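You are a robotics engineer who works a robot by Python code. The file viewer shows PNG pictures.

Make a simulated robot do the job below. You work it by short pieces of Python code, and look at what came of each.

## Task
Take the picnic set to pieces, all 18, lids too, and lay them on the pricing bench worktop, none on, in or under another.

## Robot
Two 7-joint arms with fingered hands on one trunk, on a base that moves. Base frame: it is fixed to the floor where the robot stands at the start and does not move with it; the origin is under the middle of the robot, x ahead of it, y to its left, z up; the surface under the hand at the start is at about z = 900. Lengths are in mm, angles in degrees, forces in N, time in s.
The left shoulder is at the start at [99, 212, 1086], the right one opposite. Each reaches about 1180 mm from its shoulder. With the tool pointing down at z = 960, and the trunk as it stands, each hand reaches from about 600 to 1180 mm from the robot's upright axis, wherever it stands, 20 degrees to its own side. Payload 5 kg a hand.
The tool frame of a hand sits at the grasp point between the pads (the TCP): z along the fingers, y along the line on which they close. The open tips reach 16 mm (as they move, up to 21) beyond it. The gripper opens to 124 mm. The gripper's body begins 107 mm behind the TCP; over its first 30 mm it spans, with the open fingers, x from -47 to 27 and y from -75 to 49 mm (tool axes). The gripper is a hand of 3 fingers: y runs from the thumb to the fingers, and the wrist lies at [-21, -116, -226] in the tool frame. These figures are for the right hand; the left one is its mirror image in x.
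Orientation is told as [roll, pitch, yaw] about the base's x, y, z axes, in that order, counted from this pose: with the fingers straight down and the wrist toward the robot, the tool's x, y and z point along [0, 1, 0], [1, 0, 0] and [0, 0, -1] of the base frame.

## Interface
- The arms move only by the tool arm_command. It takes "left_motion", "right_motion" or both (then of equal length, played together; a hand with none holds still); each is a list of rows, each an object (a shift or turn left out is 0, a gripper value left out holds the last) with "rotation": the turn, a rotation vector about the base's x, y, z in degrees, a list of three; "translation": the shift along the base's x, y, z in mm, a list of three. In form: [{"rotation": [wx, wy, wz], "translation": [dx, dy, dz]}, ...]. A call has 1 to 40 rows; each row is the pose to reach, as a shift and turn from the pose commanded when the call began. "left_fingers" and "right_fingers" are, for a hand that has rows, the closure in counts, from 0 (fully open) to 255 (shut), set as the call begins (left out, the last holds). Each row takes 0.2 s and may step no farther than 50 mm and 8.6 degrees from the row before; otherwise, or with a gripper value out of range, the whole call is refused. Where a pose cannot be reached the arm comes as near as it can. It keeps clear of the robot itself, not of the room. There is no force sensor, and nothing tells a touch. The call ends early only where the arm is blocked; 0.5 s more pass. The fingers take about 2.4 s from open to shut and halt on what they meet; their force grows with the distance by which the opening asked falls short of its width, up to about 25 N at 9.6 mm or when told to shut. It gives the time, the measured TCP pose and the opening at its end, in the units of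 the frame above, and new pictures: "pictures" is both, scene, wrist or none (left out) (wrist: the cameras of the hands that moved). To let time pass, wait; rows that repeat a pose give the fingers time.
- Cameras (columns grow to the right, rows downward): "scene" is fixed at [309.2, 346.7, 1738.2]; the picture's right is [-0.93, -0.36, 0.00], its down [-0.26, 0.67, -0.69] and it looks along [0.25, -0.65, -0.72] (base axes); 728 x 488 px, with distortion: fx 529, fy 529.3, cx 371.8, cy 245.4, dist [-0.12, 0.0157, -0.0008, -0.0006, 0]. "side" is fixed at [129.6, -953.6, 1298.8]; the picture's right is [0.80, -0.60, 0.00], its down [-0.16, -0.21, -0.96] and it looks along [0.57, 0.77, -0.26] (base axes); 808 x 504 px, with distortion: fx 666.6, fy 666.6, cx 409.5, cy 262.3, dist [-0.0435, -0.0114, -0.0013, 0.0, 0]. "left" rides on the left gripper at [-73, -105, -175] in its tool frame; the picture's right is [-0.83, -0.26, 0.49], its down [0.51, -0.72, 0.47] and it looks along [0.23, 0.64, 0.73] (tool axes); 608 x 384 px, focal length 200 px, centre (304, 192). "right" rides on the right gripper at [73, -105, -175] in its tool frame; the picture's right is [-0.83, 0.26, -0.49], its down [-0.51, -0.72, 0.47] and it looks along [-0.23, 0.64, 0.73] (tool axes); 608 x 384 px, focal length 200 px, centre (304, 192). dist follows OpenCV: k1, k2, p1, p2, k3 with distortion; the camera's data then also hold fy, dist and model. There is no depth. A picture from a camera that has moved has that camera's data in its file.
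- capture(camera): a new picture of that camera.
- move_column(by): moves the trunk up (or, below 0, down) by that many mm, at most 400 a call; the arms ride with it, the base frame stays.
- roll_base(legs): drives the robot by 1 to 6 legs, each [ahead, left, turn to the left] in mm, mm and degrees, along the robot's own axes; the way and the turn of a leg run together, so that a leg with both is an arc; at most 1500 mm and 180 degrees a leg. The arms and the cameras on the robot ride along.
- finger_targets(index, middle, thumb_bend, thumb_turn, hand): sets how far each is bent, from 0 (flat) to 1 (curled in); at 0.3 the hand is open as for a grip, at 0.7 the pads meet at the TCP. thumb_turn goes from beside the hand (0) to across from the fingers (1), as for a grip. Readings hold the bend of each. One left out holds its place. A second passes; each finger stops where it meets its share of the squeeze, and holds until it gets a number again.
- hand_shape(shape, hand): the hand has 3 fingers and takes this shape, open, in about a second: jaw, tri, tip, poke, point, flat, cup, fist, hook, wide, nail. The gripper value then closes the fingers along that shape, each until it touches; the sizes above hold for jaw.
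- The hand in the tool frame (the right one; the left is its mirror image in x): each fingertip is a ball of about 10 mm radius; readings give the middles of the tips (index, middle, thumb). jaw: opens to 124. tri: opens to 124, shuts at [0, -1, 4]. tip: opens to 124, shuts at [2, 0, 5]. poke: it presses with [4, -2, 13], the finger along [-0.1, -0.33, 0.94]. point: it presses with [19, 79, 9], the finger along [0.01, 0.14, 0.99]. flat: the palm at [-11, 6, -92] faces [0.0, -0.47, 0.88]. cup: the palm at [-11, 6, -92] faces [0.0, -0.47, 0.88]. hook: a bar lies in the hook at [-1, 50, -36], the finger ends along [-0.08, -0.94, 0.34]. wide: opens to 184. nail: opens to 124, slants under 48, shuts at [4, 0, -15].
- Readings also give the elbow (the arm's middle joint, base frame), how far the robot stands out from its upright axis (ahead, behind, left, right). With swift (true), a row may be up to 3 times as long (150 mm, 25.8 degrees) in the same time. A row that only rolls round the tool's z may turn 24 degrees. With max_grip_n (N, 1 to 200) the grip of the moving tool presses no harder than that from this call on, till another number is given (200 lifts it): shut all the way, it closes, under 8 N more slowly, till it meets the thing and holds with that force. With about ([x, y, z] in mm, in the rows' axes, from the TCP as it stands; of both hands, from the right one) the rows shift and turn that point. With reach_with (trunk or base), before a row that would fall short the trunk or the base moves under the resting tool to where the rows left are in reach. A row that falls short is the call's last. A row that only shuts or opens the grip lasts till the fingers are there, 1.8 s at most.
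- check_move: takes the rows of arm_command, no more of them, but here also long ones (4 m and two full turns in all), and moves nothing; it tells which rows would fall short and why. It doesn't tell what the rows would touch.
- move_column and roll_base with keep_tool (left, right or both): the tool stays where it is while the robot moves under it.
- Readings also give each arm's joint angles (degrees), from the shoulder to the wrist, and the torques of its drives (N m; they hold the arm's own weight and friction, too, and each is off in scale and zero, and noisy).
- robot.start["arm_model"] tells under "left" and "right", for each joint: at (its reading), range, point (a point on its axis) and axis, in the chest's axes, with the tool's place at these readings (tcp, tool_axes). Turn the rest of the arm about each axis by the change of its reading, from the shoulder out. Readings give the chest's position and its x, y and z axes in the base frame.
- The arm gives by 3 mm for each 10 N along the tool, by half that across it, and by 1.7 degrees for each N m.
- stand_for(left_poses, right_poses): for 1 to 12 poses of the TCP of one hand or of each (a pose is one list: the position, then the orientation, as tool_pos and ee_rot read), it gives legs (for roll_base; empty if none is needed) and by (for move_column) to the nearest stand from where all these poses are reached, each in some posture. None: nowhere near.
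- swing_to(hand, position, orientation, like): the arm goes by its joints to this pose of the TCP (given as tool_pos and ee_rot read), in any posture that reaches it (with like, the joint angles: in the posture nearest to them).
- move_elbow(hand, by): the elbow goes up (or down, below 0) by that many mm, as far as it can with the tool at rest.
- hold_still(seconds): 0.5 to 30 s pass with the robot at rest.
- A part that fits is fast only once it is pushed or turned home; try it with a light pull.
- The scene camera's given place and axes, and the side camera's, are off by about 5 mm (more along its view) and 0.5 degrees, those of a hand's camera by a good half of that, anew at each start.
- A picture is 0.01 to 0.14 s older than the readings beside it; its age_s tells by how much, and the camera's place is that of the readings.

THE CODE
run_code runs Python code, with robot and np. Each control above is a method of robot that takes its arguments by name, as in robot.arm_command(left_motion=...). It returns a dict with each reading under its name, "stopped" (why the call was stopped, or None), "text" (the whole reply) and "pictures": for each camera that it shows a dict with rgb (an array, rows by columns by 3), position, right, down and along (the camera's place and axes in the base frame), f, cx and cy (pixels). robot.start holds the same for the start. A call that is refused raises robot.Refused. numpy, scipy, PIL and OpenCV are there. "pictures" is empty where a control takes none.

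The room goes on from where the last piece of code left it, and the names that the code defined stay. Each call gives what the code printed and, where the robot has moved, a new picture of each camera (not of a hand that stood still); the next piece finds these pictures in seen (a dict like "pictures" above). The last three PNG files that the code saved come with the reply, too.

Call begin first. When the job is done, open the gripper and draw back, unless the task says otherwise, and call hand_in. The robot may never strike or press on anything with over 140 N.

Request:
begin()

```text
The code runs in /workdir/runs/start0.
t: 0.0
left_tool_pos: [831.6, 19.6, 1137.5]
left_ee_rot: [0.0, -0.1, 0.0]
left_width: 123.7
left_shape: jaw
left_bend: [0.3, 0.3, 0.3, 0.97]
left_fingertips: [[-9.2, 71.0, 3.6], [16.3, 71.3, 5.1], [-0.2, -71.9, 1.5]]
left_joint angles: [117.9, 14.9, -40.6, 90.8, 41.3, -115.2, 44.3]
left_joint torques: [66.44, -1.13, 13.94, 0.83, -0.82, 1.27, -0.09]
left_elbow: [565.9, 312.8, 1045.5]
right_tool_pos: [649.2, -567.6, 1208.7]
right_ee_rot: [0.0, 0.1, 0.0]
right_width: 123.4
right_shape: jaw
right_bend: [0.3, 0.3, 0.3, 0.97]
right_fingertips: [[9.2, 70.8, 4.0], [-16.8, 72.0, 4.8], [1.0, -72.0, 2.3]]
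right_joint angles: [36.5, 110.0, 24.0, 95.4, 105.1, -74.7, 13.6]
right_joint torques: [18.01, 34.15, 15.08, -5.24, 0.01, 1.75, 0.31]
right_elbow: [132.8, -655.6, 1265.0]
trunk travel left (down, up): [-275.0, 288.0]
robot x, y, heading: [1.4, 1.3, -0.1]
stands out: [928.0, 297.0, 402.0, 739.0]
chest position: [82.1, 0.1, 1097.9]
chest axes: [[0.8074, 0.0, -0.59], [0.0, 1.0, 0.0], [0.59, 0.0, 0.8074]]
at 0 s; pictures: scene, right, left, side
```

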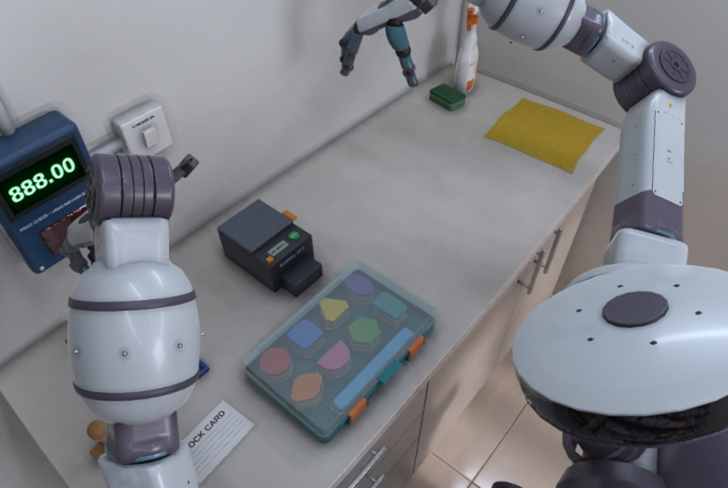

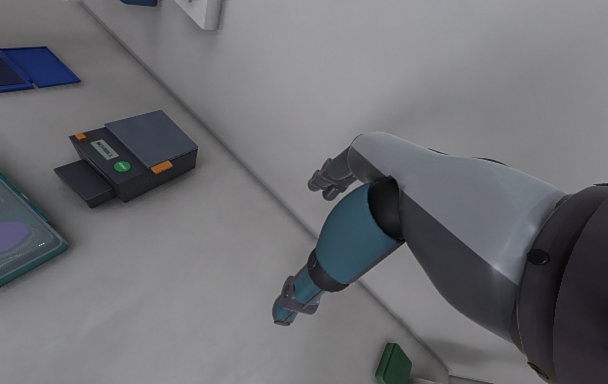

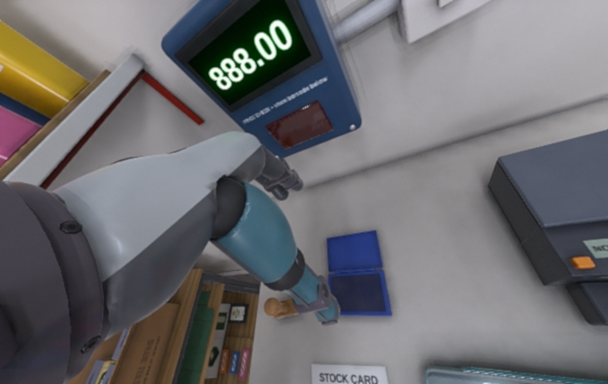

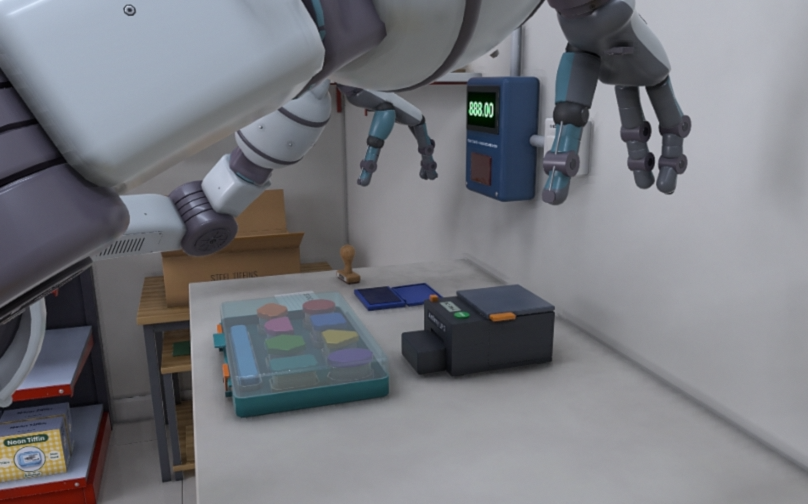

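```python
from PIL import Image
import cv2, json
print(robot.start.keys())
P=robot.start['pictures']
for k,v in P.items():
    print(k,{a:(b if a!='rgb' else b.shape) for a,b in v.items()})
def crop(pic,box,s,name):
    im=Image.fromarray(pic['rgb'] if isinstance(pic,dict) else pic).crop(box)
    im=im.resize((int(im.width*s),int(im.height*s)),Image.BICUBIC); im.save(name)
crop(P['scene'],(230,245,450,455),5,'a.png')
crop(P['side'],(195,275,405,425),5,'b.png')
print(robot.start['arm_model'])
```

```text
dict_keys(['stopped', 'text', 't', 'left_tool_pos', 'left_ee_rot', 'left_width', 'left_shape', 'left_bend', 'left_fingertips', 'left_joint angles', 'left_joint torques', 'left_elbow', 'right_tool_pos', 'right_ee_rot', 'right_width', 'right_shape', 'right_bend', 'right_fingertips', 'right_joint angles', 'right_joint torques', 'right_elbow', 'trunk travel left (down, up)', 'robot x, y, heading', 'stands out', 'chest position', 'chest axes', 'pictures', 'arm_model'])
scene {'position': array([ 309.2,  346.7, 1738.2]), 'right': array([-0.9312, -0.3645,  0.    ]), 'down': array([-0.2627,  0.6712, -0.6932]), 'along': array([ 0.2527, -0.6455, -0.7208]), 'f': 529.0, 'cx': 371.8, 'cy': 245.4, 'fy': 529.3, 'dist': array([-0.12  ,  0.0157, -0.0008, -0.0006,  0.    ]), 'model': 'radial', 'age_s': 0.037, 'rgb': (488, 728, 3)}
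right {'position': array([ 544.4, -494.1, 1385.3]), 'right': array([ 0.2608, -0.8305,  0.4921]), 'down': array([-0.7211, -0.5066, -0.4727]), 'along': array([ 0.6419, -0.2316, -0.731 ]), 'f': 199.8, 'cx': 304.0, 'cy': 192.0, 'age_s': 0.03, 'rgb': (384, 608, 3)}
left {'position': array([ 725.8,  -52.5, 1313.1]), 'right': array([-0.2631, -0.8299, -0.492 ]), 'down': array([-0.7211,  0.5079, -0.4712]), 'along': array([ 0.6409,  0.2308, -0.732 ]), 'f': 199.8, 'cx': 304.0, 'cy': 192.0, 'age_s': 0.034, 'rgb': (384, 608, 3)}
side {'position': array([ 129.6, -953.6, 1298.8]), 'right': array([ 0.8032, -0.5958,  0.    ]), 'down': array([-0.1573, -0.2121, -0.9645]), 'along': array([ 0.5746,  0.7746, -0.2641]), 'f': 666.6, 'cx': 409.5, 'cy': 262.3, 'fy': 666.6, 'dist': array([-0.0435, -0.0114, -0.0013,  0.    ,  0.    ]), 'model': 'radial', 'age_s': 0.07, 'rgb': (504, 808, 3)}
{'left': {'at': [117.93, 14.89, -40.61, 90.76, 41.26, -115.17, 44.32], 'range': [[-66.0, 170.0], [-23.0, 147.0], [-147.0, 147.0], [2.0, 144.0], [-164.0, 164.0], [-115.0, 115.0], [-172.0, 172.0]], 'point': [[20.0, 127.9, 0.0], [20.0, 211.7, 0.0], [142.5, 248.6, 65.0], [421.0, 312.1, 243.5], [420.6, 231.7, 365.1], [354.8, 41.8, 588.2], [407.4, 41.8, 572.2]], 'axis': [[0.0, -1.0, 0.0], [-0.4684, 0.0, 0.8835], [-0.8538, -0.257, -0.4527], [0.4773, -0.7337, -0.4837], [0.2192, 0.6324, -0.743], [-0.2024, -0.7155, -0.6687], [-0.9571, -0.0002, 0.2899]], 'slides': [False, False, False, False, False, False, False], 'tcp': [581.3, 20.5, 474.4], 'tool_axes': [[-0.0002, 1.0, 0.0], [0.8075, 0.0002, 0.5899], [0.5899, 0.0001, -0.8075]]}, 'right': {'at': [36.53, 109.99, 23.99, 95.38, 105.06, -74.72, 13.58], 'range': [[-66.0, 170.0], [-23.0, 147.0], [-147.0, 147.0], [2.0, 144.0], [-164.0, 164.0], [-115.0, 115.0], [-172.0, 172.0]],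 'point': [[20.0, -128.0, 0.0], [20.0, -211.7, 0.0], [-9.2, -346.6, 39.4], [-59.2, -656.3, 161.9], [9.2, -657.5, 290.7], [166.4, -589.4, 537.4], [219.1, -589.4, 521.5]], 'axis': [[0.0, -1.0, 0.0], [-0.8035, 0.0, -0.5953], [-0.2035, -0.9398, 0.2746], [-0.8378, 0.3123, 0.4478], [0.5234, 0.2265, 0.8214], [0.068, -0.972, 0.2247], [0.9573, 0.0001, -0.2892]], 'slides': [False, False, False, False, False, False, False], 'tcp': [393.0, -568.1, 423.7], 'tool_axes': [[-0.0001, 1.0, 0.0], [0.807, 0.0001, 0.5905], [0.5905, 0.0, -0.807]]}}
at 0 s; pictures: a.png, b.png
```

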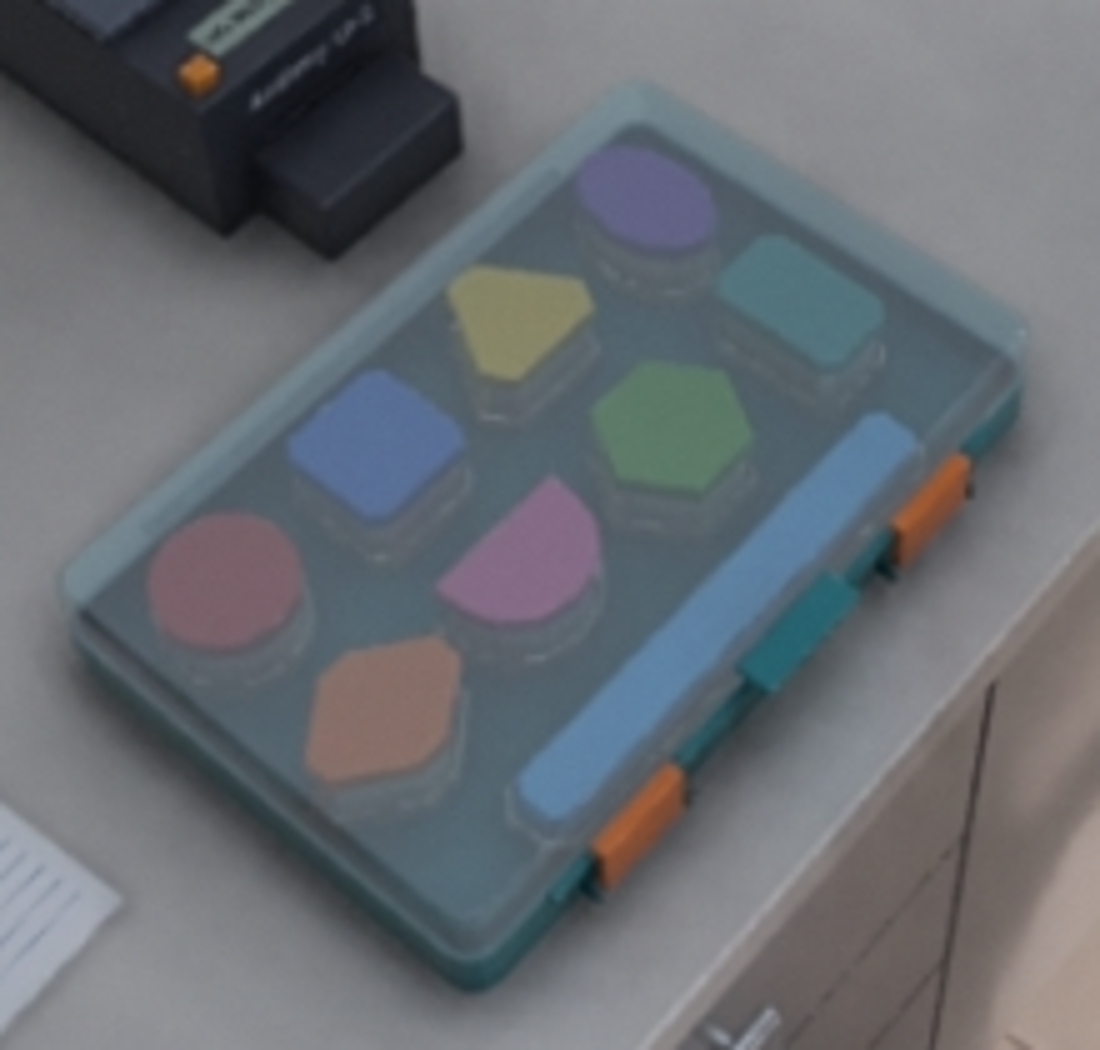

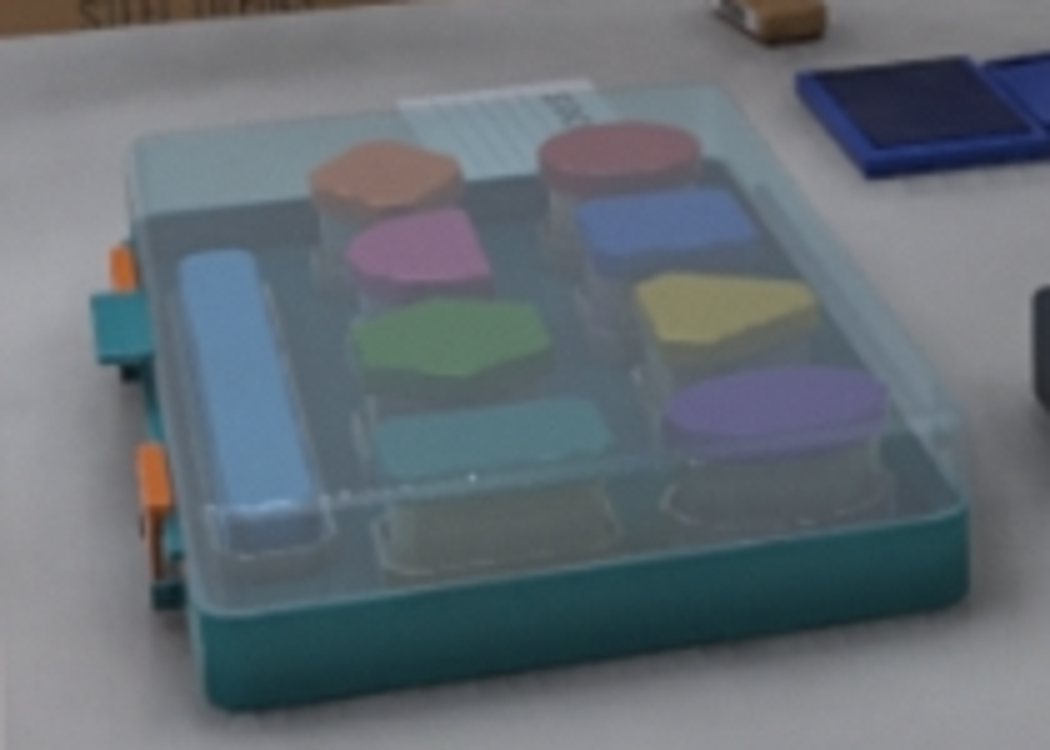

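```python
from scipy.spatial.transform import Rotation as Rot
np.set_printoptions(precision=1,suppress=True,linewidth=150)
def Kof(p): return np.array([[p['f'],0,p['cx']],[0,p.get('fy',p['f']),p['cy']],[0,0,1.]])
def ray(p,u,v):
    if 'dist' in p and p['dist'] is not None:
        x,y=cv2.undistortPoints(np.array([[[u,v]]],float),Kof(p),np.array(p['dist'],float))[0,0]
    else: x,y=(u-p['cx'])/p['f'],(v-p['cy'])/p['f']
    d=x*np.array(p['right'])+y*np.array(p['down'])+np.array(p['along'])
    return np.array(p['position'],float),d/np.linalg.norm(d)
def onz(p,u,v,z):
    o,d=ray(p,u,v); return o+d*(z-o[2])/d[2]
def proj(p,X):
    X=np.atleast_2d(np.array(X,float))-p['position']
    c=np.stack([X@p['right'],X@p['down'],X@p['along']],1)
    dist=np.array(p['dist'],float) if 'dist' in p else np.zeros(5)
    uv,_=cv2.projectPoints(c,np.zeros(3),np.zeros(3),Kof(p),dist)
    return uv[:,0,:]
def tri(*obs):
    A=np.zeros((3,3));b=np.zeros(3);rs=[]
    for p,u,v in obs:
        o,d=ray(p,u,v);M=np.eye(3)-np.outer(d,d);A+=M;b+=M@o;rs.append((o,M))
    X=np.linalg.solve(A,b)
    return X,[round(float(np.linalg.norm(M@(X-o))),1) for o,M in rs]
S=P['scene'];D=P['side']
a=lambda u,v:(S,230+u/5-.4,245+v/5-.4)
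b=lambda u,v:(D,195+u/5-.4,275+v/5-.4)
for n,pa,pb in [('purple',(647,196),(776,404)),('teal',(800,300),(492,436)),('yellow',(520,315),(715,305)),('green',(670,425),(452,336)),('blue',(377,443),(668,220)),('pink',(535,560),(430,248)),('red',(225,580),(620,150)),('orange',(385,708),(386,172)),('tab',(800,630),(122,325)),('latchR',(930,510),(153,475)),('latchL',(640,825),(122,265)),('long_r',(890,435),(268,505)),('long_l',(545,795),(215,258))]:
    print(n,*tri(a(*pa),b(*pb)))
for n,uv in dict(front_left=(345,480),far_right_front=(621,130),back_left=(0,368),backright=(455,65),front_mid=(430,381),printer1=(275,293),printer2=(218,257),printer3=(296,297),printer4=(323,276),cloth1=(485,136),cloth2=(572,172),cloth3=(603,128),cloth4=(523,99),card=(255,425),sponge=(447,110)).items():
    print(n,onz(S,*uv,900))
for n,uv in dict(c1=(215,705),c2=(965,600)).items():
    print(n,onz(*b(*uv),900))
for n,uv in dict(c1=(470,990),c2=(75,650),c3=(1022,405)).items():
    print(n,onz(*a(*uv),900))
```

```text
purple [ 562.4 -249.   949.7] [8.8, 8.8]
teal [ 490.8 -224.5  949.5] [8.1, 8.1]
yellow [ 584.8 -178.8  950. ] [8.3, 8.3]
green [ 514.5 -154.6  949. ] [8.6, 8.6]
blue [ 609.5 -108.4  949.5] [8.0, 8.0]
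pink [538.9 -86.7 948.2] [6.6, 6.6]
red [632.6 -38.  948.5] [8.8, 8.8]
orange [560.1 -14.9 948.6] [8.3, 8.3]
tab [442.1 -93.7 948.9] [8.4, 8.4]
latchR [ 420.  -165.4  934.3] [6.7, 6.7]
latchL [469.9 -14.3 935.4] [6.5, 6.5]
long_r [ 442.4 -192.1  930.8] [8.7, 8.7]
long_l [502.  -13.6 931.5] [8.6, 8.6]
front_left [456.   86.7 900. ]
far_right_front [   98.1 -1100.1   900. ]
back_left [1143.8  156.2  900. ]
backright [  648.8 -1286.5   900. ]
front_mid [ 384.8 -130.3  900. ]
printer1 [ 737.3 -207.3  900. ]
printer2 [ 901.6 -249.4  900. ]
printer3 [ 692.8 -213.8  900. ]
printer4 [ 665.6 -284.4  900. ]
cloth1 [ 463.6 -911.3  900. ]
cloth2 [ 215.1 -839.3  900. ]
cloth3 [  149.9 -1088.4   900. ]
cloth4 [  397.4 -1154.4   900. ]
card [633.2  58.1 900. ]
sponge [  598.2 -1001.4   900. ]
c1 [ 399.4 -233.5  900. ]
c2 [ 581.6 -295.9  900. ]
c1 [513.   42.7 900. ]
c2 [698.7 -19.8 900. ]
c3 [ 413.3 -248.1  900. ]
at 0 s; pictures: none, as the robot has not moved
```

```python
import time
R0=np.array([[0,1,0],[1,0,0],[0,0,-1.]]).T
def Rrpy(rpy): return Rot.from_euler('xyz',rpy,degrees=True).as_matrix()@R0
def rpyof(R): return Rot.from_matrix(R@R0.T).as_euler('xyz',degrees=True)
def rv(axis,deg): 
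    axis=np.array(axis,float); return Rot.from_rotvec(axis/np.linalg.norm(axis)*np.radians(deg)).as_matrix()
last=robot.start
CMD={}
def meas(h,r=None):
    r=r or last
    return np.array(r[h+'_tool_pos'],float),Rrpy(r[h+'_ee_rot'])
def sync(h=None):
    for k in ([h] if h else ['left','right']): CMD[k]=meas(k)
sync()
def rows_for(h,way,step=40,rstep=7,start=None,n=None):
    p0,Rs=start or CMD[h]
    rows=[];pp,Rp=p0,Rs
    for p,R in way:
        p=np.array(p,float);R=Rp if R is None else R
        w=Rot.from_matrix(R@Rp.T).as_rotvec()
        k=n or max(1,int(np.ceil(np.linalg.norm(p-pp)/step-1e-6)),int(np.ceil(np.degrees(np.linalg.norm(w))/rstep-1e-6)))
        for i in range(1,k+1):
            rows.append((pp+(p-pp)*i/k,Rot.from_rotvec(w*i/k).as_matrix()@Rp))
        pp,Rp=p,R
    return rows
def rel(rows,st):
    return [{'translation':(p-st[0]).tolist(),'rotation':np.degrees(Rot.from_matrix(R@st[1].T).as_rotvec()).tolist()} for p,R in rows]
def chk(h,p,R):
    r=robot.check_move(**{h+'_motion':rel([(np.array(p,float),R)],CMD[h])})
    return r['text']
print(chk('left',[520,-100,1100],Rrpy([0,0,-18])))
print(chk('right',[520,-200,1100],Rrpy([0,0,-18])))
print(robot.stand_for(left_poses=[[450,-20,930,0,0,-18],[630,-40,930,0,0,-18],[420,-165,930,0,0,-18]],right_poses=[[420,-165,930,0,0,-18],[560,-250,930,0,0,-18],[350,-500,930,0,0,-18],[650,-600,930,0,0,-18]])['text'])
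```

```text
every row is in reach
left fingertips at the last pose, as now bent (base frame): [[585.0, -130.0, 1096.0], [593.0, -106.0, 1095.0], [452.0, -77.0, 1099.0]]
every row is in reach
right fingertips at the last pose, as now bent (base frame): [[591.0, -214.0, 1096.0], [585.0, -238.0, 1095.0], [452.0, -178.0, 1097.0]]
legs: [[-150.0, 0.0, 0.0]]
by: 0.0
at 0 s; pictures: scene, side
```

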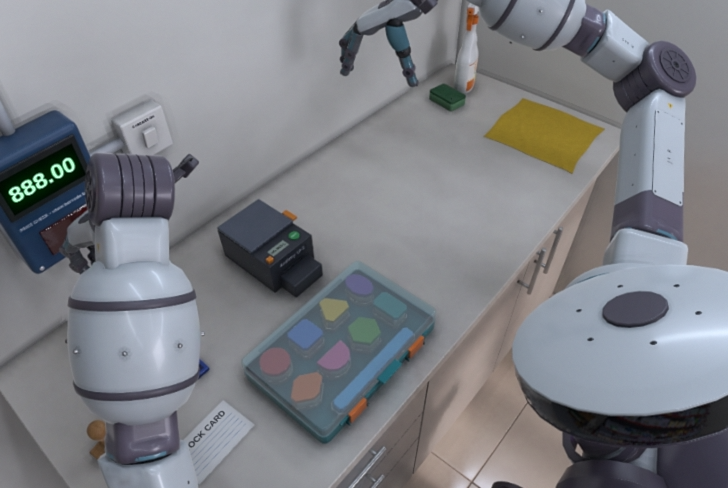

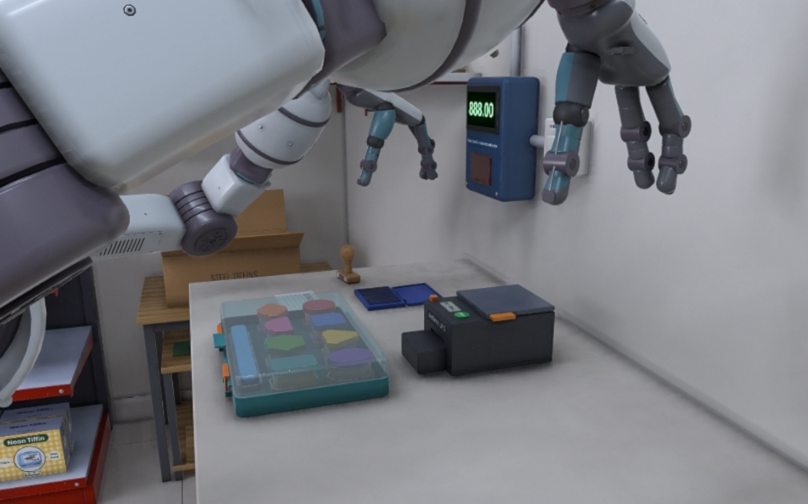

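```python
def upd(r):
    global last
    last=r; return r
def brief(r,hs):
    s=''
    for h in hs:
        s+=f"{h} {np.round(r[h+'_tool_pos'],1)} {np.round(r[h+'_ee_rot'],1)} w={r[h+'_width']} | "
    print(s,'t',r['t'],'STOP '+str(r['stopped']) if r['stopped'] else '')
def run(L=None,Rr=None,lf=None,rf=None,pics=None,quiet=False,**kw):
    # L,Rr: lists of absolute (p,R)
    n=max(len(L or []),len(Rr or []))
    if L: L=L+[L[-1]]*(n-len(L))
    if Rr: Rr=Rr+[Rr[-1]]*(n-len(Rr))
    for i in range(0,n,40):
        a=dict(kw)
        if L: a['left_motion']=rel(L[i:i+40],CMD['left'])
        if Rr: a['right_motion']=rel(Rr[i:i+40],CMD['right'])
        if lf is not None: a['left_fingers']=lf
        if rf is not None: a['right_fingers']=rf
        if pics and i+40>=n: a['pictures']=pics
        r=upd(robot.arm_command(**a))
        hs=[h for h,x in (('left',L),('right',Rr)) if x]
        if r['stopped']:
            print(r['text'][:600]); 
            for h in hs: sync(h)
            brief(r,hs); return r
        if L: CMD['left']=L[i:i+40][-1]
        if Rr: CMD['right']=Rr[i:i+40][-1]
    for h in hs:
        e=np.linalg.norm(meas(h)[0]-CMD[h][0])
        if e>4: print('  !!',h,'pos err',np.round(meas(h)[0]-CMD[h][0],1))
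    if not quiet: brief(r,hs)
    return r
def go(h,p=None,R=None,f=None,step=40,rstep=7,n=None,hold=0,via=None,**kw):
    p=CMD[h][0] if p is None else p
    rows=rows_for(h,(via or [])+[(p,R)],step,rstep,n=n)
    rows+= [rows[-1]]*hold
    return run(**{'L' if h=='left' else 'Rr':rows,'lf' if h=='left' else 'rf':f},**kw)
print(chk('right',[400,-680,1250],Rrpy([0,0,-100])))
r=robot.check_move(right_motion=rel(rows_for('right',[([400,-680,1250],Rrpy([0,0,-100]))]),CMD['right']));print(r['text'])
```

```text
every row is in reach
right fingertips at the last pose, as now bent (base frame): [[397.0, -752.0, 1246.0], [373.0, -749.0, 1245.0], [413.0, -610.0, 1247.0]]
every row is in reach
right fingertips at the last pose, as now bent (base frame): [[397.0, -752.0, 1246.0], [373.0, -749.0, 1245.0], [413.0, -610.0, 1247.0]]
at 0 s; pictures: scene, side
```

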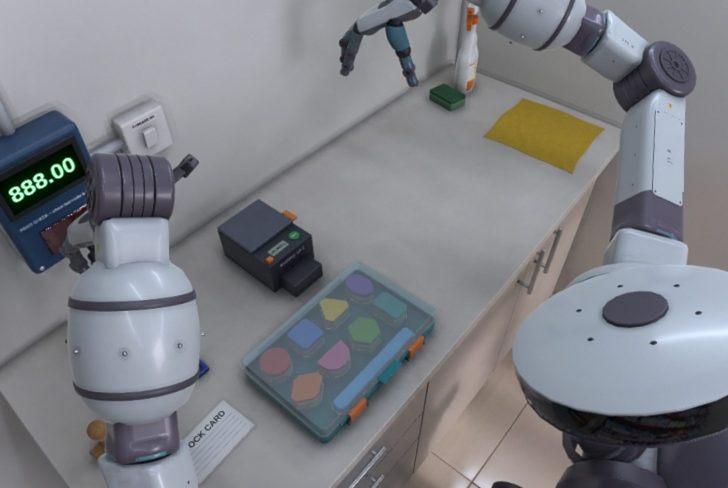

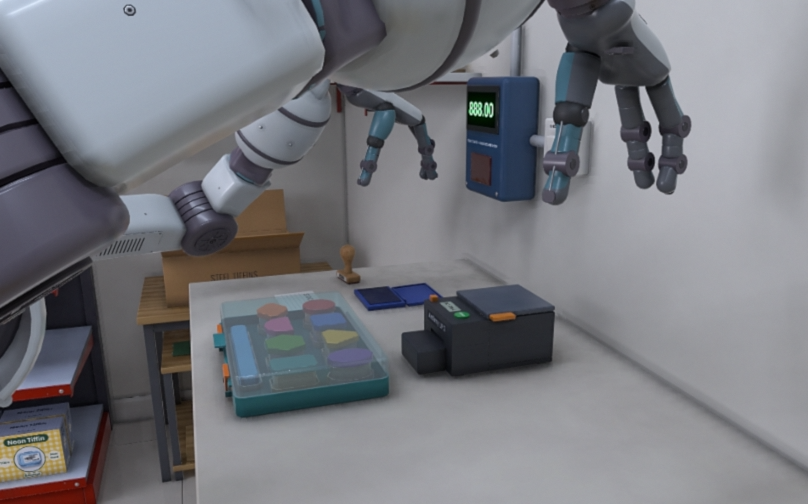

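```python
r=go('right',[400,-680,1250],Rrpy([0,0,-100]))
print(r['right_joint angles'],r['right_elbow'])
```

```text
right [ 398.3 -681.1 1248.8] [   0.3    0.2 -100. ] w=123.7 |  t 3.5 
[66.5, 135.2, -14.6, 107.4, 96.7, -103.5, 95.5] [-40.8, -554.4, 1392.2]
at 4 s; pictures: scene, right, side
```

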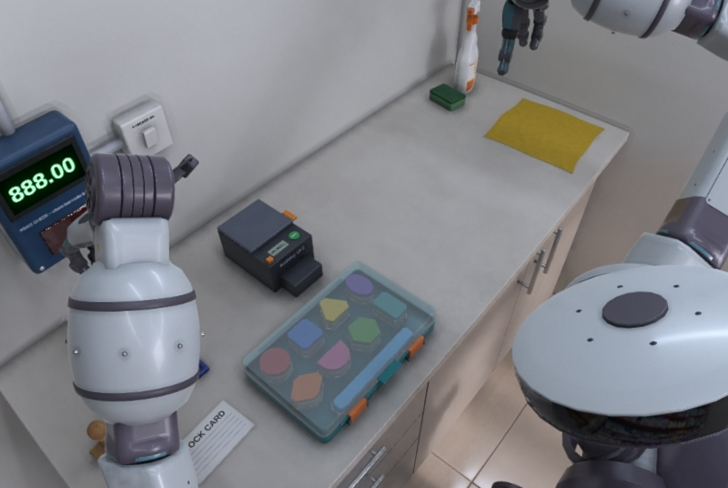

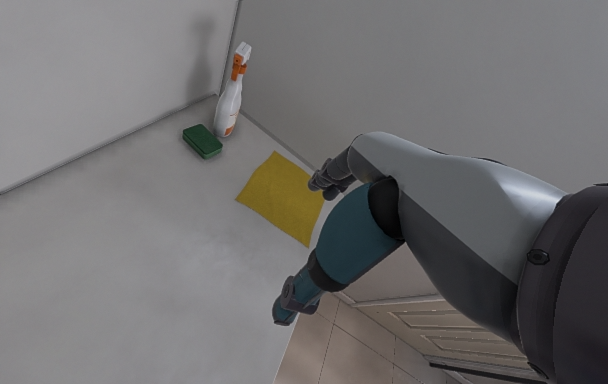

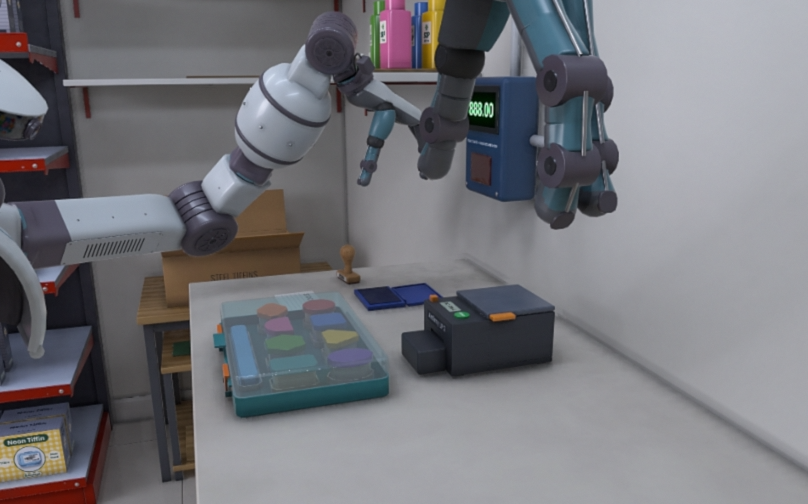

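```python
tg=([250,-720,1250],Rrpy([0,0,-175]))
r=robot.check_move(right_motion=rel(rows_for('right',[tg]),CMD['right']));print(r['text'])
if 'every row' in r['text']:
    r=go('right',*tg)
    print(r['right_joint angles'],r['right_elbow'])
```

```text
right hand would fall short: row 9, 10, 11 (row 9: joint 2, 6 at its end (1 is at the shoulder); short by 13.0 mm and 6.0 degrees; another posture of the arm reaches the last pose; with reach_with the robot looks for a place from which the rows are in reach)
right fingertips at the last pose, as now bent (base frame): [[181.0, -736.0, 1246.0], [178.0, -711.0, 1245.0], [323.0, -714.0, 1247.0]]
at 4 s; pictures: scene, side
```

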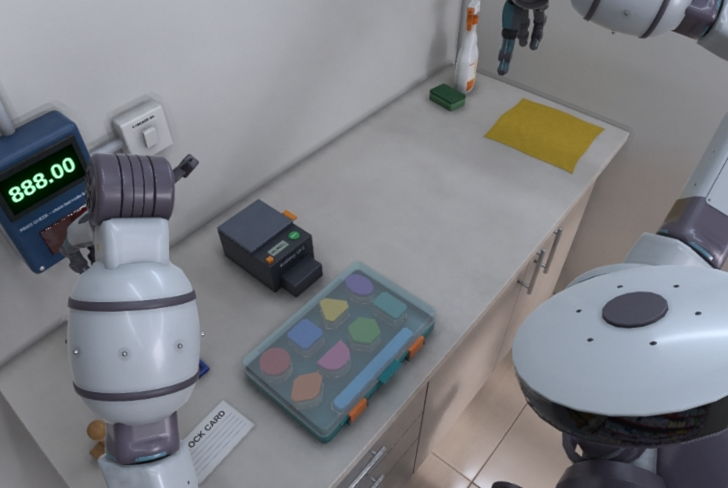

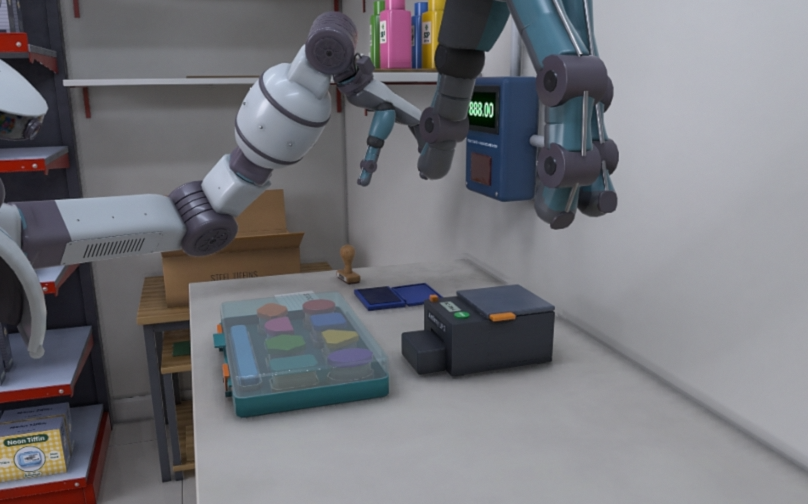

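```python
def ok(h,way,**k):
    rows=rows_for(h,way,step=100,rstep=15)
    r=robot.check_move(**{h+'_motion':rel(rows[:40],CMD[h])})
    return ('every row' in r['text']), r['text'].split('\n')[0]
for tg in [([300,-760,1150],Rrpy([0,0,-170])),([300,-780,1200],Rrpy([-20,0,-165])),([300,-780,1200],Rrpy([20,0,-165])),([300,-780,1200],Rrpy([0,-20,-165])),([350,-760,1150],Rrpy([0,0,-160]))]:
    print(ok('right',[tg]))
```

```text
(True, 'every row is in reach')
(True, 'every row is in reach')
(True, 'every row is in reach')
(True, 'every row is in reach')
(True, 'every row is in reach')
at 4 s; pictures: scene, side
```

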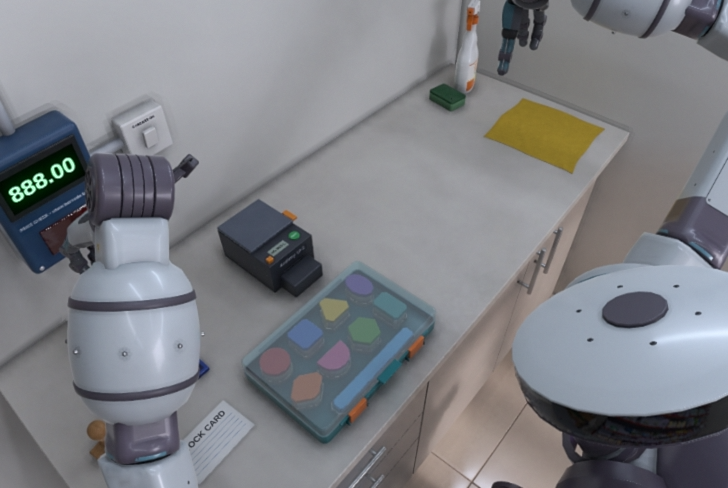

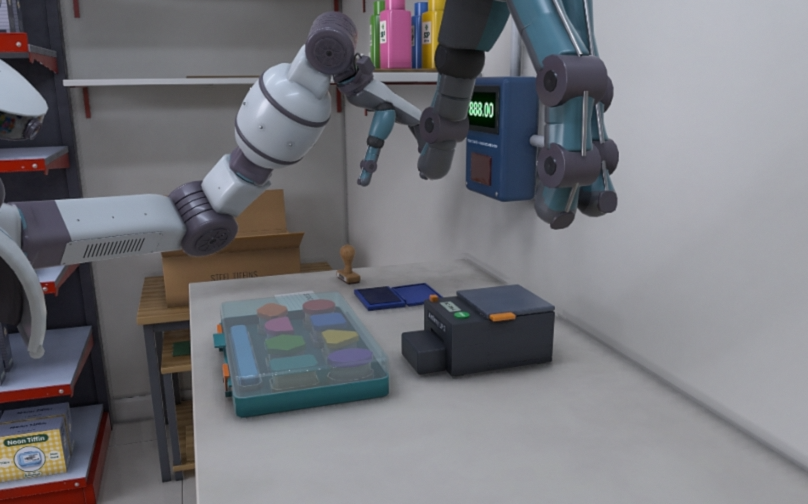

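```python
r=go('right',[300,-760,1150],Rrpy([0,0,-170]))
print(r['right_joint angles'],r['right_elbow'])
```

```text
right [ 300.9 -760.  1149.5] [   0.1   -0.1 -169.8] w=123.7 |  t 6.1 
[56.2, 139.1, -35.0, 97.5, 115.3, -112.3, 147.2] [10.4, -540.1, 1420.4]
at 6 s; pictures: scene, right, side
```

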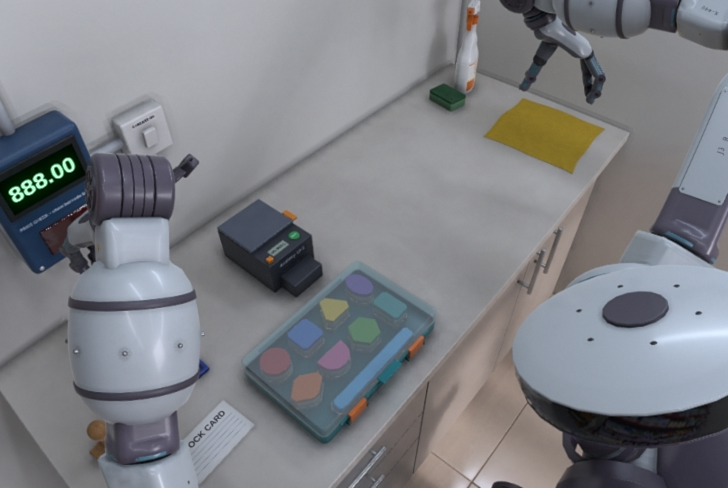

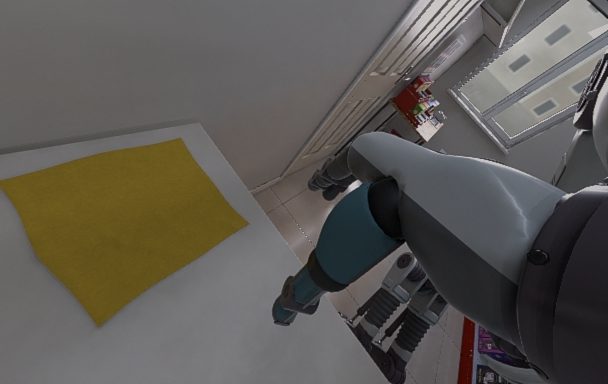

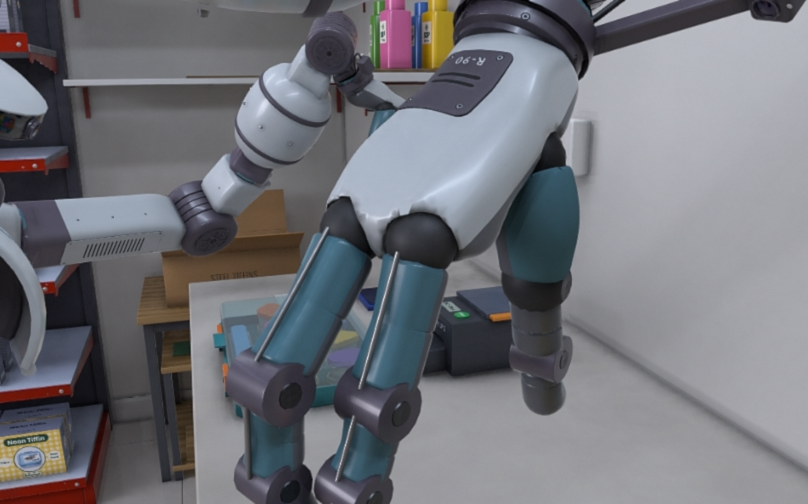

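```python
from PIL import ImageDraw
def overlay(pic,pts,name,s=2,box=None,lines=None,r=3):
    im=Image.fromarray(pic['rgb'])
    box=box or (0,0,im.width,im.height)
    im=im.crop(box); im=im.resize((int(im.width*s),int(im.height*s)),Image.BICUBIC); d=ImageDraw.Draw(im)
    T=lambda uv:((uv[0]+.5-box[0])*s,(uv[1]+.5-box[1])*s)
    if pts is not None and len(pts):
        for uv in proj(pic,pts):
            x,y=T(uv); d.ellipse([x-r,y-r,x+r,y+r],outline=(255,0,0))
    for L in lines or []:
        d.line([T(uv) for uv in proj(pic,L)],fill=(255,255,0),width=1)
    im.save(name)
overlay(seen['right'],[[x,y,0] for x in (-300,-500,-700) for y in (-400,-200,0,200,400)],'a.png',3,(280,130,560,384))
```

```text
at 6 s; pictures: a.png
```

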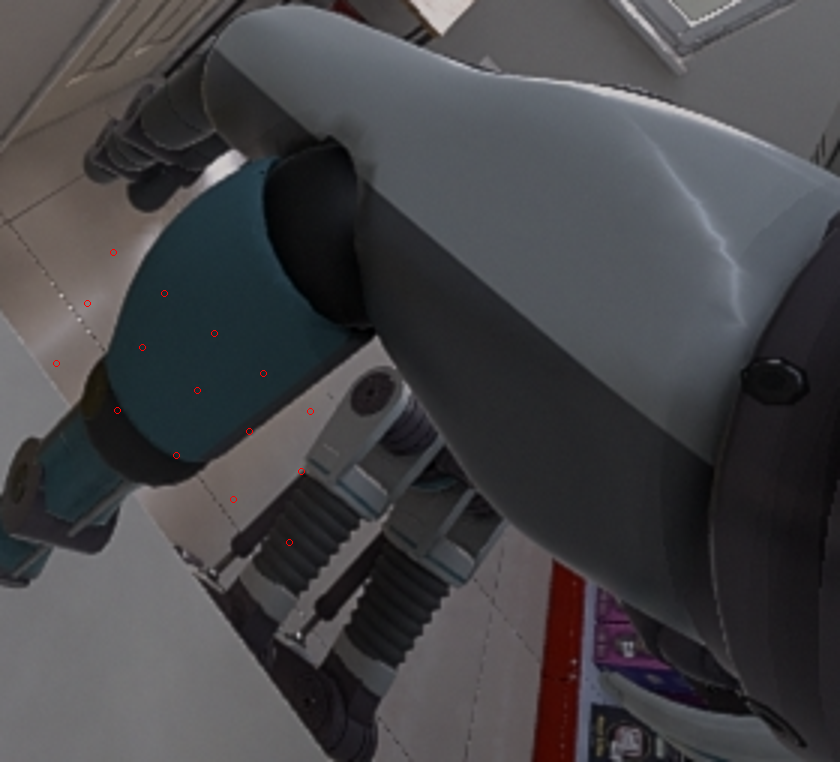

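```python
r=go('right',[300,-760,1200],Rrpy([-18,0,-160]),pics='wrist')
overlay(r['pictures']['right'],[[x,y,0] for x in (-300,-500,-700) for y in (-400,-200,0,200,400)],'a.png',2)
r=go('right',[350,-720,1220],Rrpy([0,0,-135]),pics='wrist')
overlay(r['pictures']['right'],[[x,y,0] for x in (-300,-500,-700) for y in (-400,-200,0,200,400)],'b.png',2)
r=go('right',[600,-520,1180],Rrpy([0,0,0]),via=[([450,-650,1230],Rrpy([0,0,-80]))])
print(r['right_joint angles'],r['right_elbow'])
```

```text
right [ 300.9 -761.3 1200. ] [ -18.1    0.  -159.7] w=123.7 |  t 7.2 
right [ 348.  -721.9 1219.6] [   0.2   -0.2 -134.8] w=123.7 |  t 8.6 
right [ 602.9 -520.  1179.8] [ 0.  -0.1 -0.2] w=123.8 |  t 13.2 
[52.4, 110.2, 9.0, 107.9, 104.6, -72.4, 21.0] [84.9, -656.5, 1258.6]
at 13 s; pictures: scene, right, side, a.png, b.png
```

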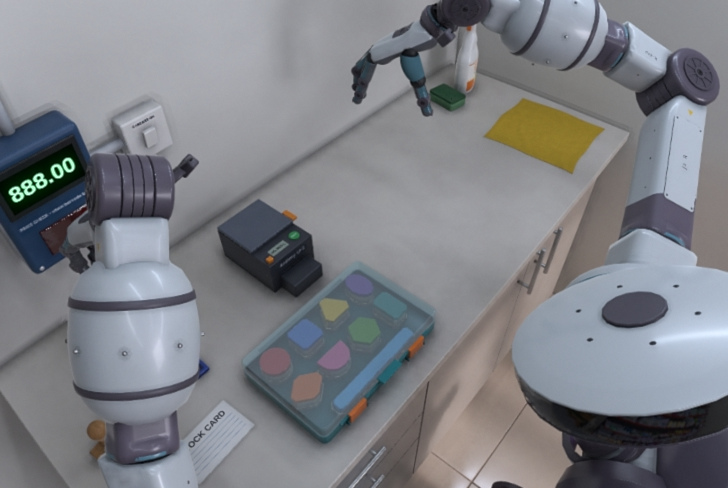

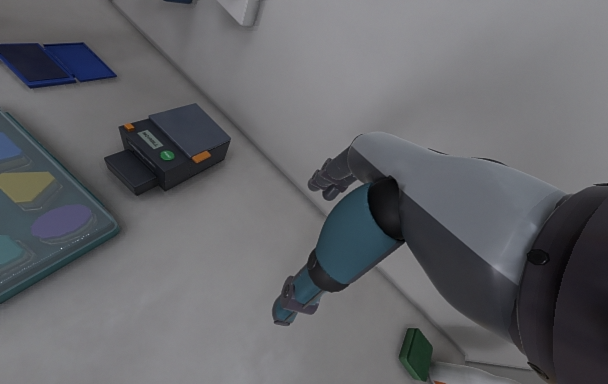

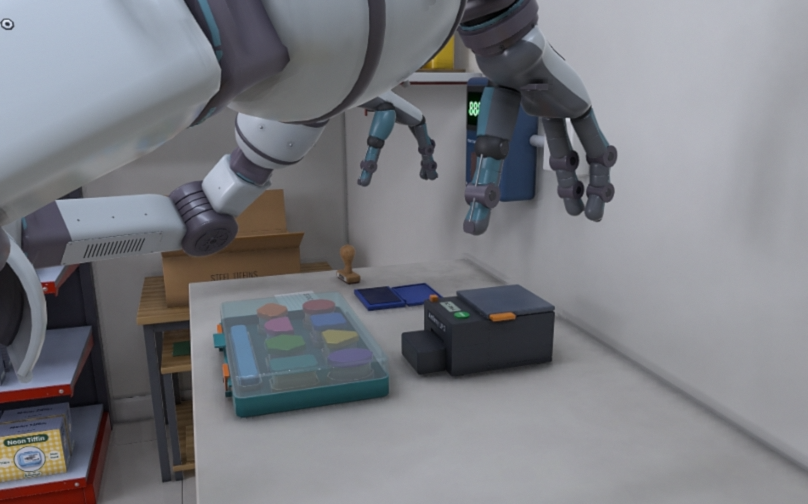

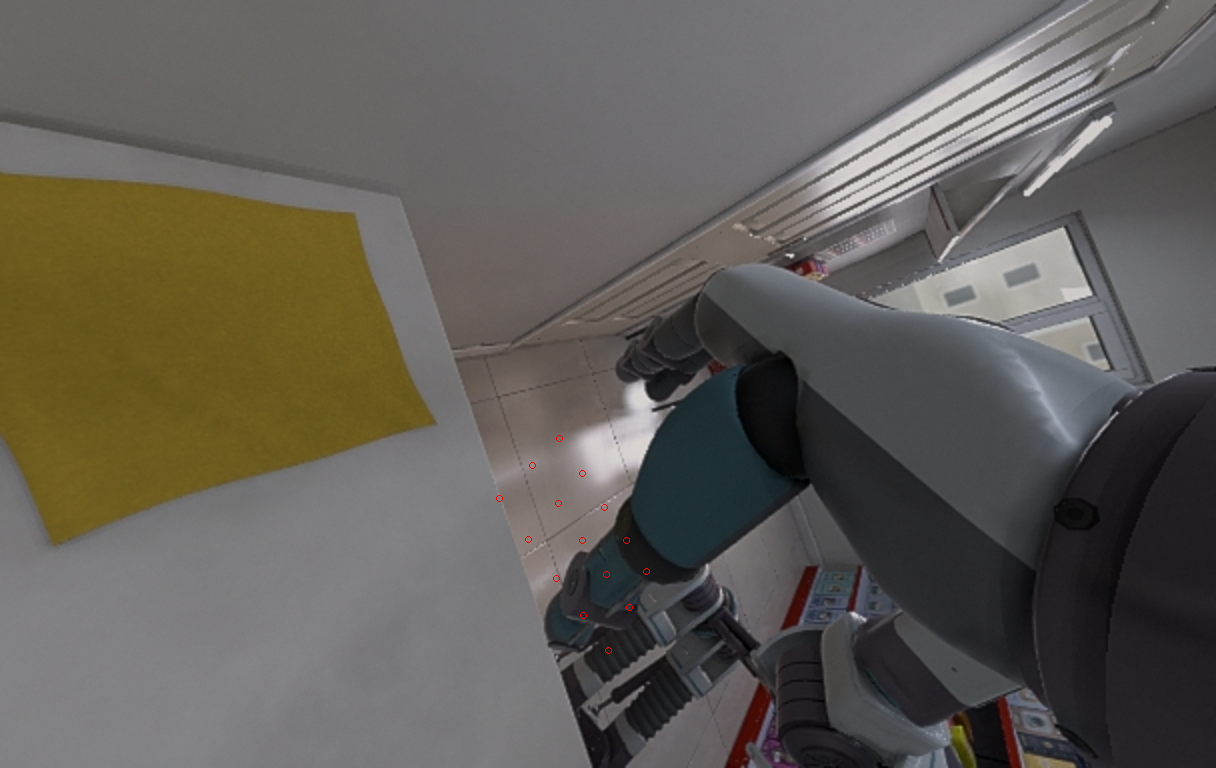

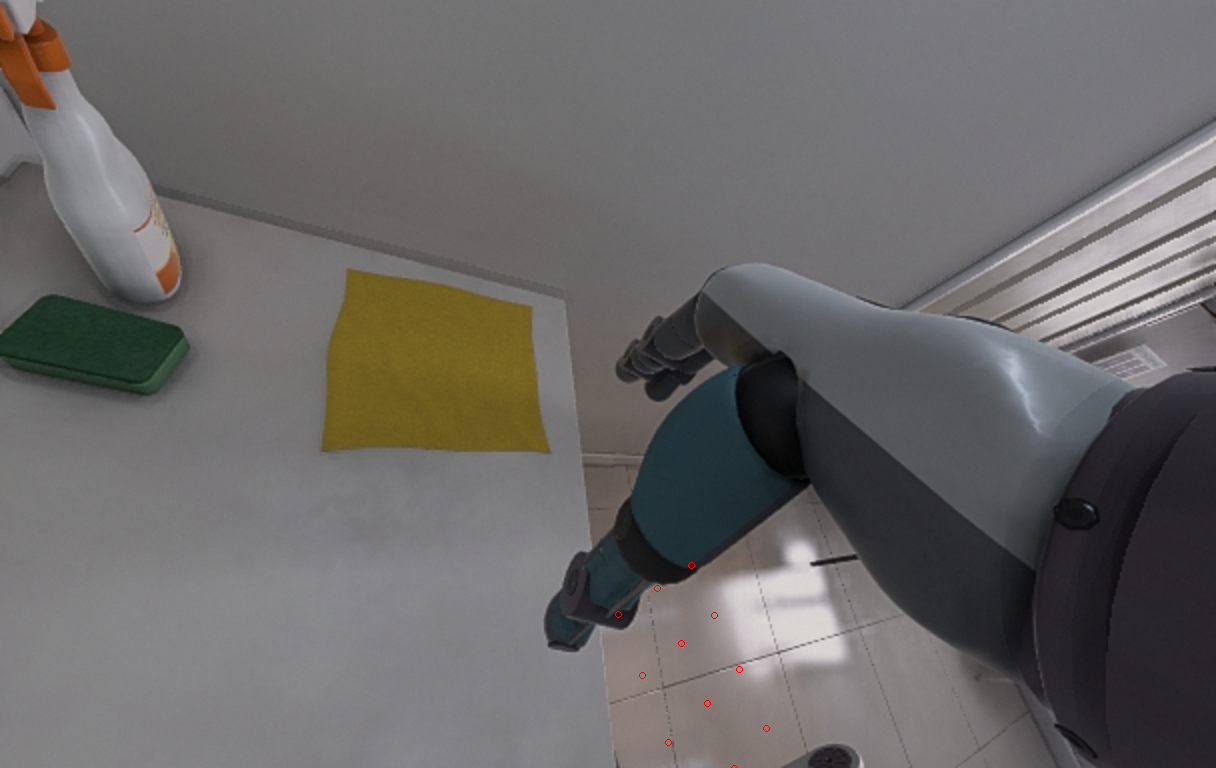

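```python
r=upd(robot.roll_base(legs=[[-240,-26,0],[0,0,-18.3]]));sync()
print(r['text'])
```

```text
t: 16.1
left_tool_pos: [555.2, -263.2, 1138.5]
left_ee_rot: [0.0, 0.1, -18.0]
left_width: 123.5
left_shape: jaw
left_bend: [0.3, 0.3, 0.3, 0.97]
left_fingertips: [[-9.2, 71.0, 3.6], [16.3, 71.3, 5.1], [-0.2, -71.9, 1.5]]
left_joint angles: [118.0, 14.9, -40.6, 90.7, 41.3, -115.2, 44.3]
left_joint torques: [65.81, -1.42, 13.87, 0.96, -0.64, 1.53, -0.04]
left_elbow: [392.5, 95.1, 1043.5]
right_tool_pos: [170.8, -705.0, 1178.6]
right_ee_rot: [0.1, -0.3, -18.1]
right_width: 123.8
right_shape: jaw
right_bend: [0.3, 0.3, 0.3, 0.97]
right_fingertips: [[9.2, 70.8, 4.0], [-16.8, 72.0, 4.8], [1.0, -72.0, 2.3]]
right_joint angles: [52.7, 109.9, 8.8, 108.1, 104.3, -72.3, 21.2]
right_joint torques: [13.62, 31.14, 15.0, -6.96, -0.12, 1.64, 0.33]
right_elbow: [-366.1, -677.0, 1257.9]
trunk travel left (down, up): [-274.0, 289.0]
robot x, y, heading: [-240.9, -25.0, -18.3]
stands out: [929.0, 297.0, 403.0, 747.0]
chest position: [-162.4, -51.5, 1097.4]
chest axes: [[0.7667, -0.2507, -0.591], [0.3101, 0.9507, -0.001], [0.5621, -0.1826, 0.8067]]
at 16 s; pictures: scene, right, left, side
```

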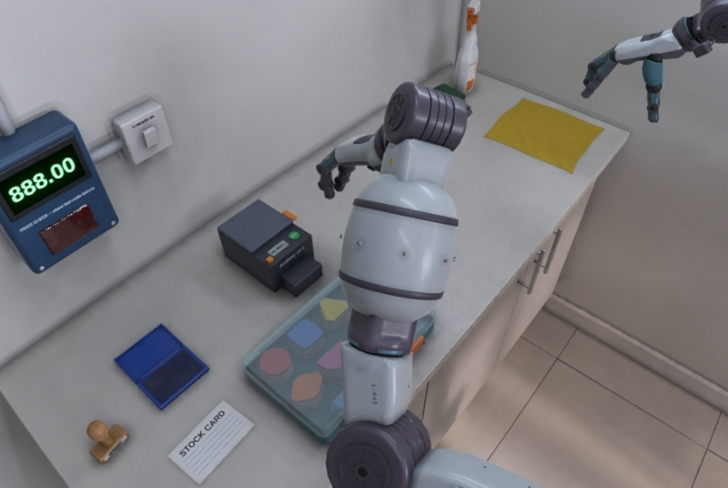

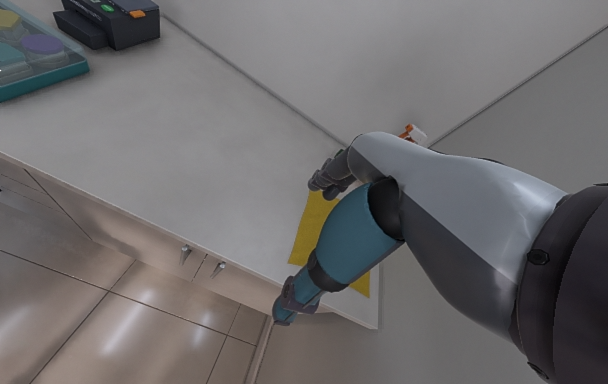

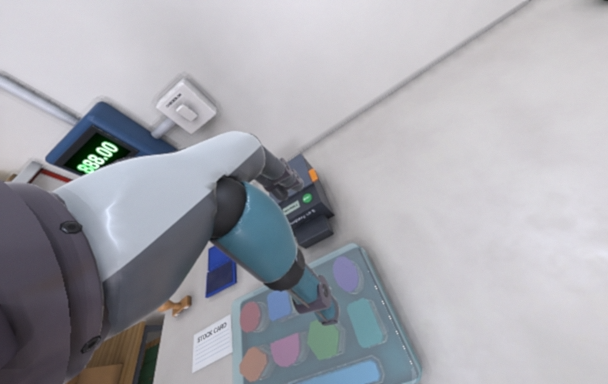

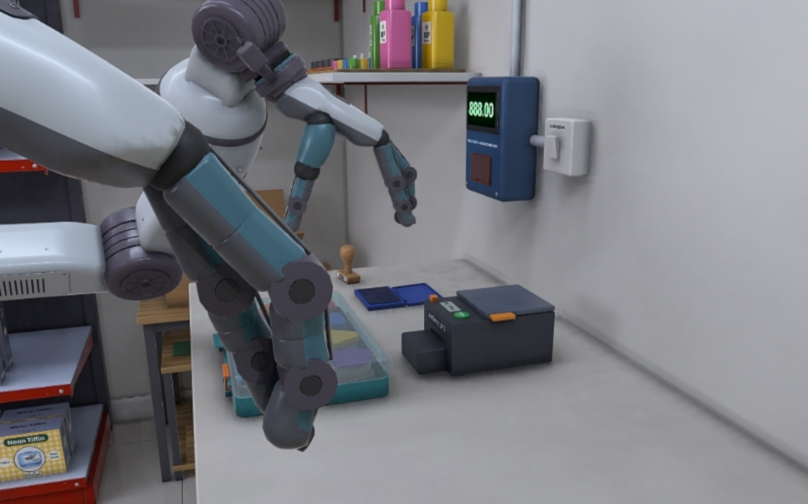

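```python
TH=-18.3
RZ=rv([0,0,1],TH)
def W(u,v=None,z=None): 
    p=np.array([u,v,z],float) if v is not None else np.array(u,float)
    return p@RZ.T
def B(p): return np.array(p,float)@RZ
def RB(r=0,p=0,y=0): return RZ@Rrpy([r,p,y])
def st(r=None):
    r=r or last
    for h in ('left','right'):
        p,R=meas(h,r)
        print(h,'B',B(p),'rpy',rpyof(RZ.T@R),'w',r[h+'_width'],'q',r[h+'_joint angles'],'elb',B(r[h+'_elbow']))
st()
r=go('left',W(520,330,1150),RB())
r=upd(robot.move_elbow(hand='left',by=200));sync('left');st()
r=go('right',W(400,-60,1050),RB(),via=[(W(400,-200,1150),RB())]);st()
```

```text
left B [ 609.8  -75.6 1138.5] rpy [0.  0.1 0.3] w 123.5 q [118.0, 14.9, -40.6, 90.7, 41.3, -115.2, 44.3] elb [ 342.8  213.5 1043.5]
right B [ 383.5 -615.7 1178.6] rpy [ 0.1 -0.3  0.2] w 123.8 q [52.7, 109.9, 8.8, 108.1, 104.3, -72.3, 21.2] elb [-135.  -757.7 1257.9]
left [ 596.1  152.9 1150.7] [ -0.2  -0.1 -18.2] w=123.5 |  t 18.8 
left B [ 519.8  330.4 1151.1] rpy [0.1 0.  0.1] w 123.5 q [168.8, 68.1, -107.2, 99.6, 90.0, -77.8, 30.9] elb [  37.3  543.7 1217.1]
right B [ 383.2 -618.2 1179. ] rpy [ 0.1 -0.3  0.2] w 123.8 q [52.6, 109.7, 9.4, 108.0, 104.3, -72.7, 21.2] elb [-133.5 -761.3 1253. ]
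  !! right pos err [ -6.9 -19.8  13.6]
right [ 354.  -202.4 1063.6] [  0.1   0.2 -18.3] w=123.8 |  t 25.5 
left B [ 519.9  330.7 1150.9] rpy [0.1 0.  0.1] w 123.5 q [168.6, 68.2, -107.1, 99.6, 89.9, -77.7, 31.0] elb [  37.3  543.7 1217.1]
right B [ 399.6  -81.  1063.6] rpy [ 0.1  0.2 -0. ] w 123.8 q [-28.1, 146.7, 91.0, 123.2, 79.4, -90.9, 89.9] elb [ 254.8 -543.6 1266.5]
at 26 s; pictures: scene, right, left, side
```

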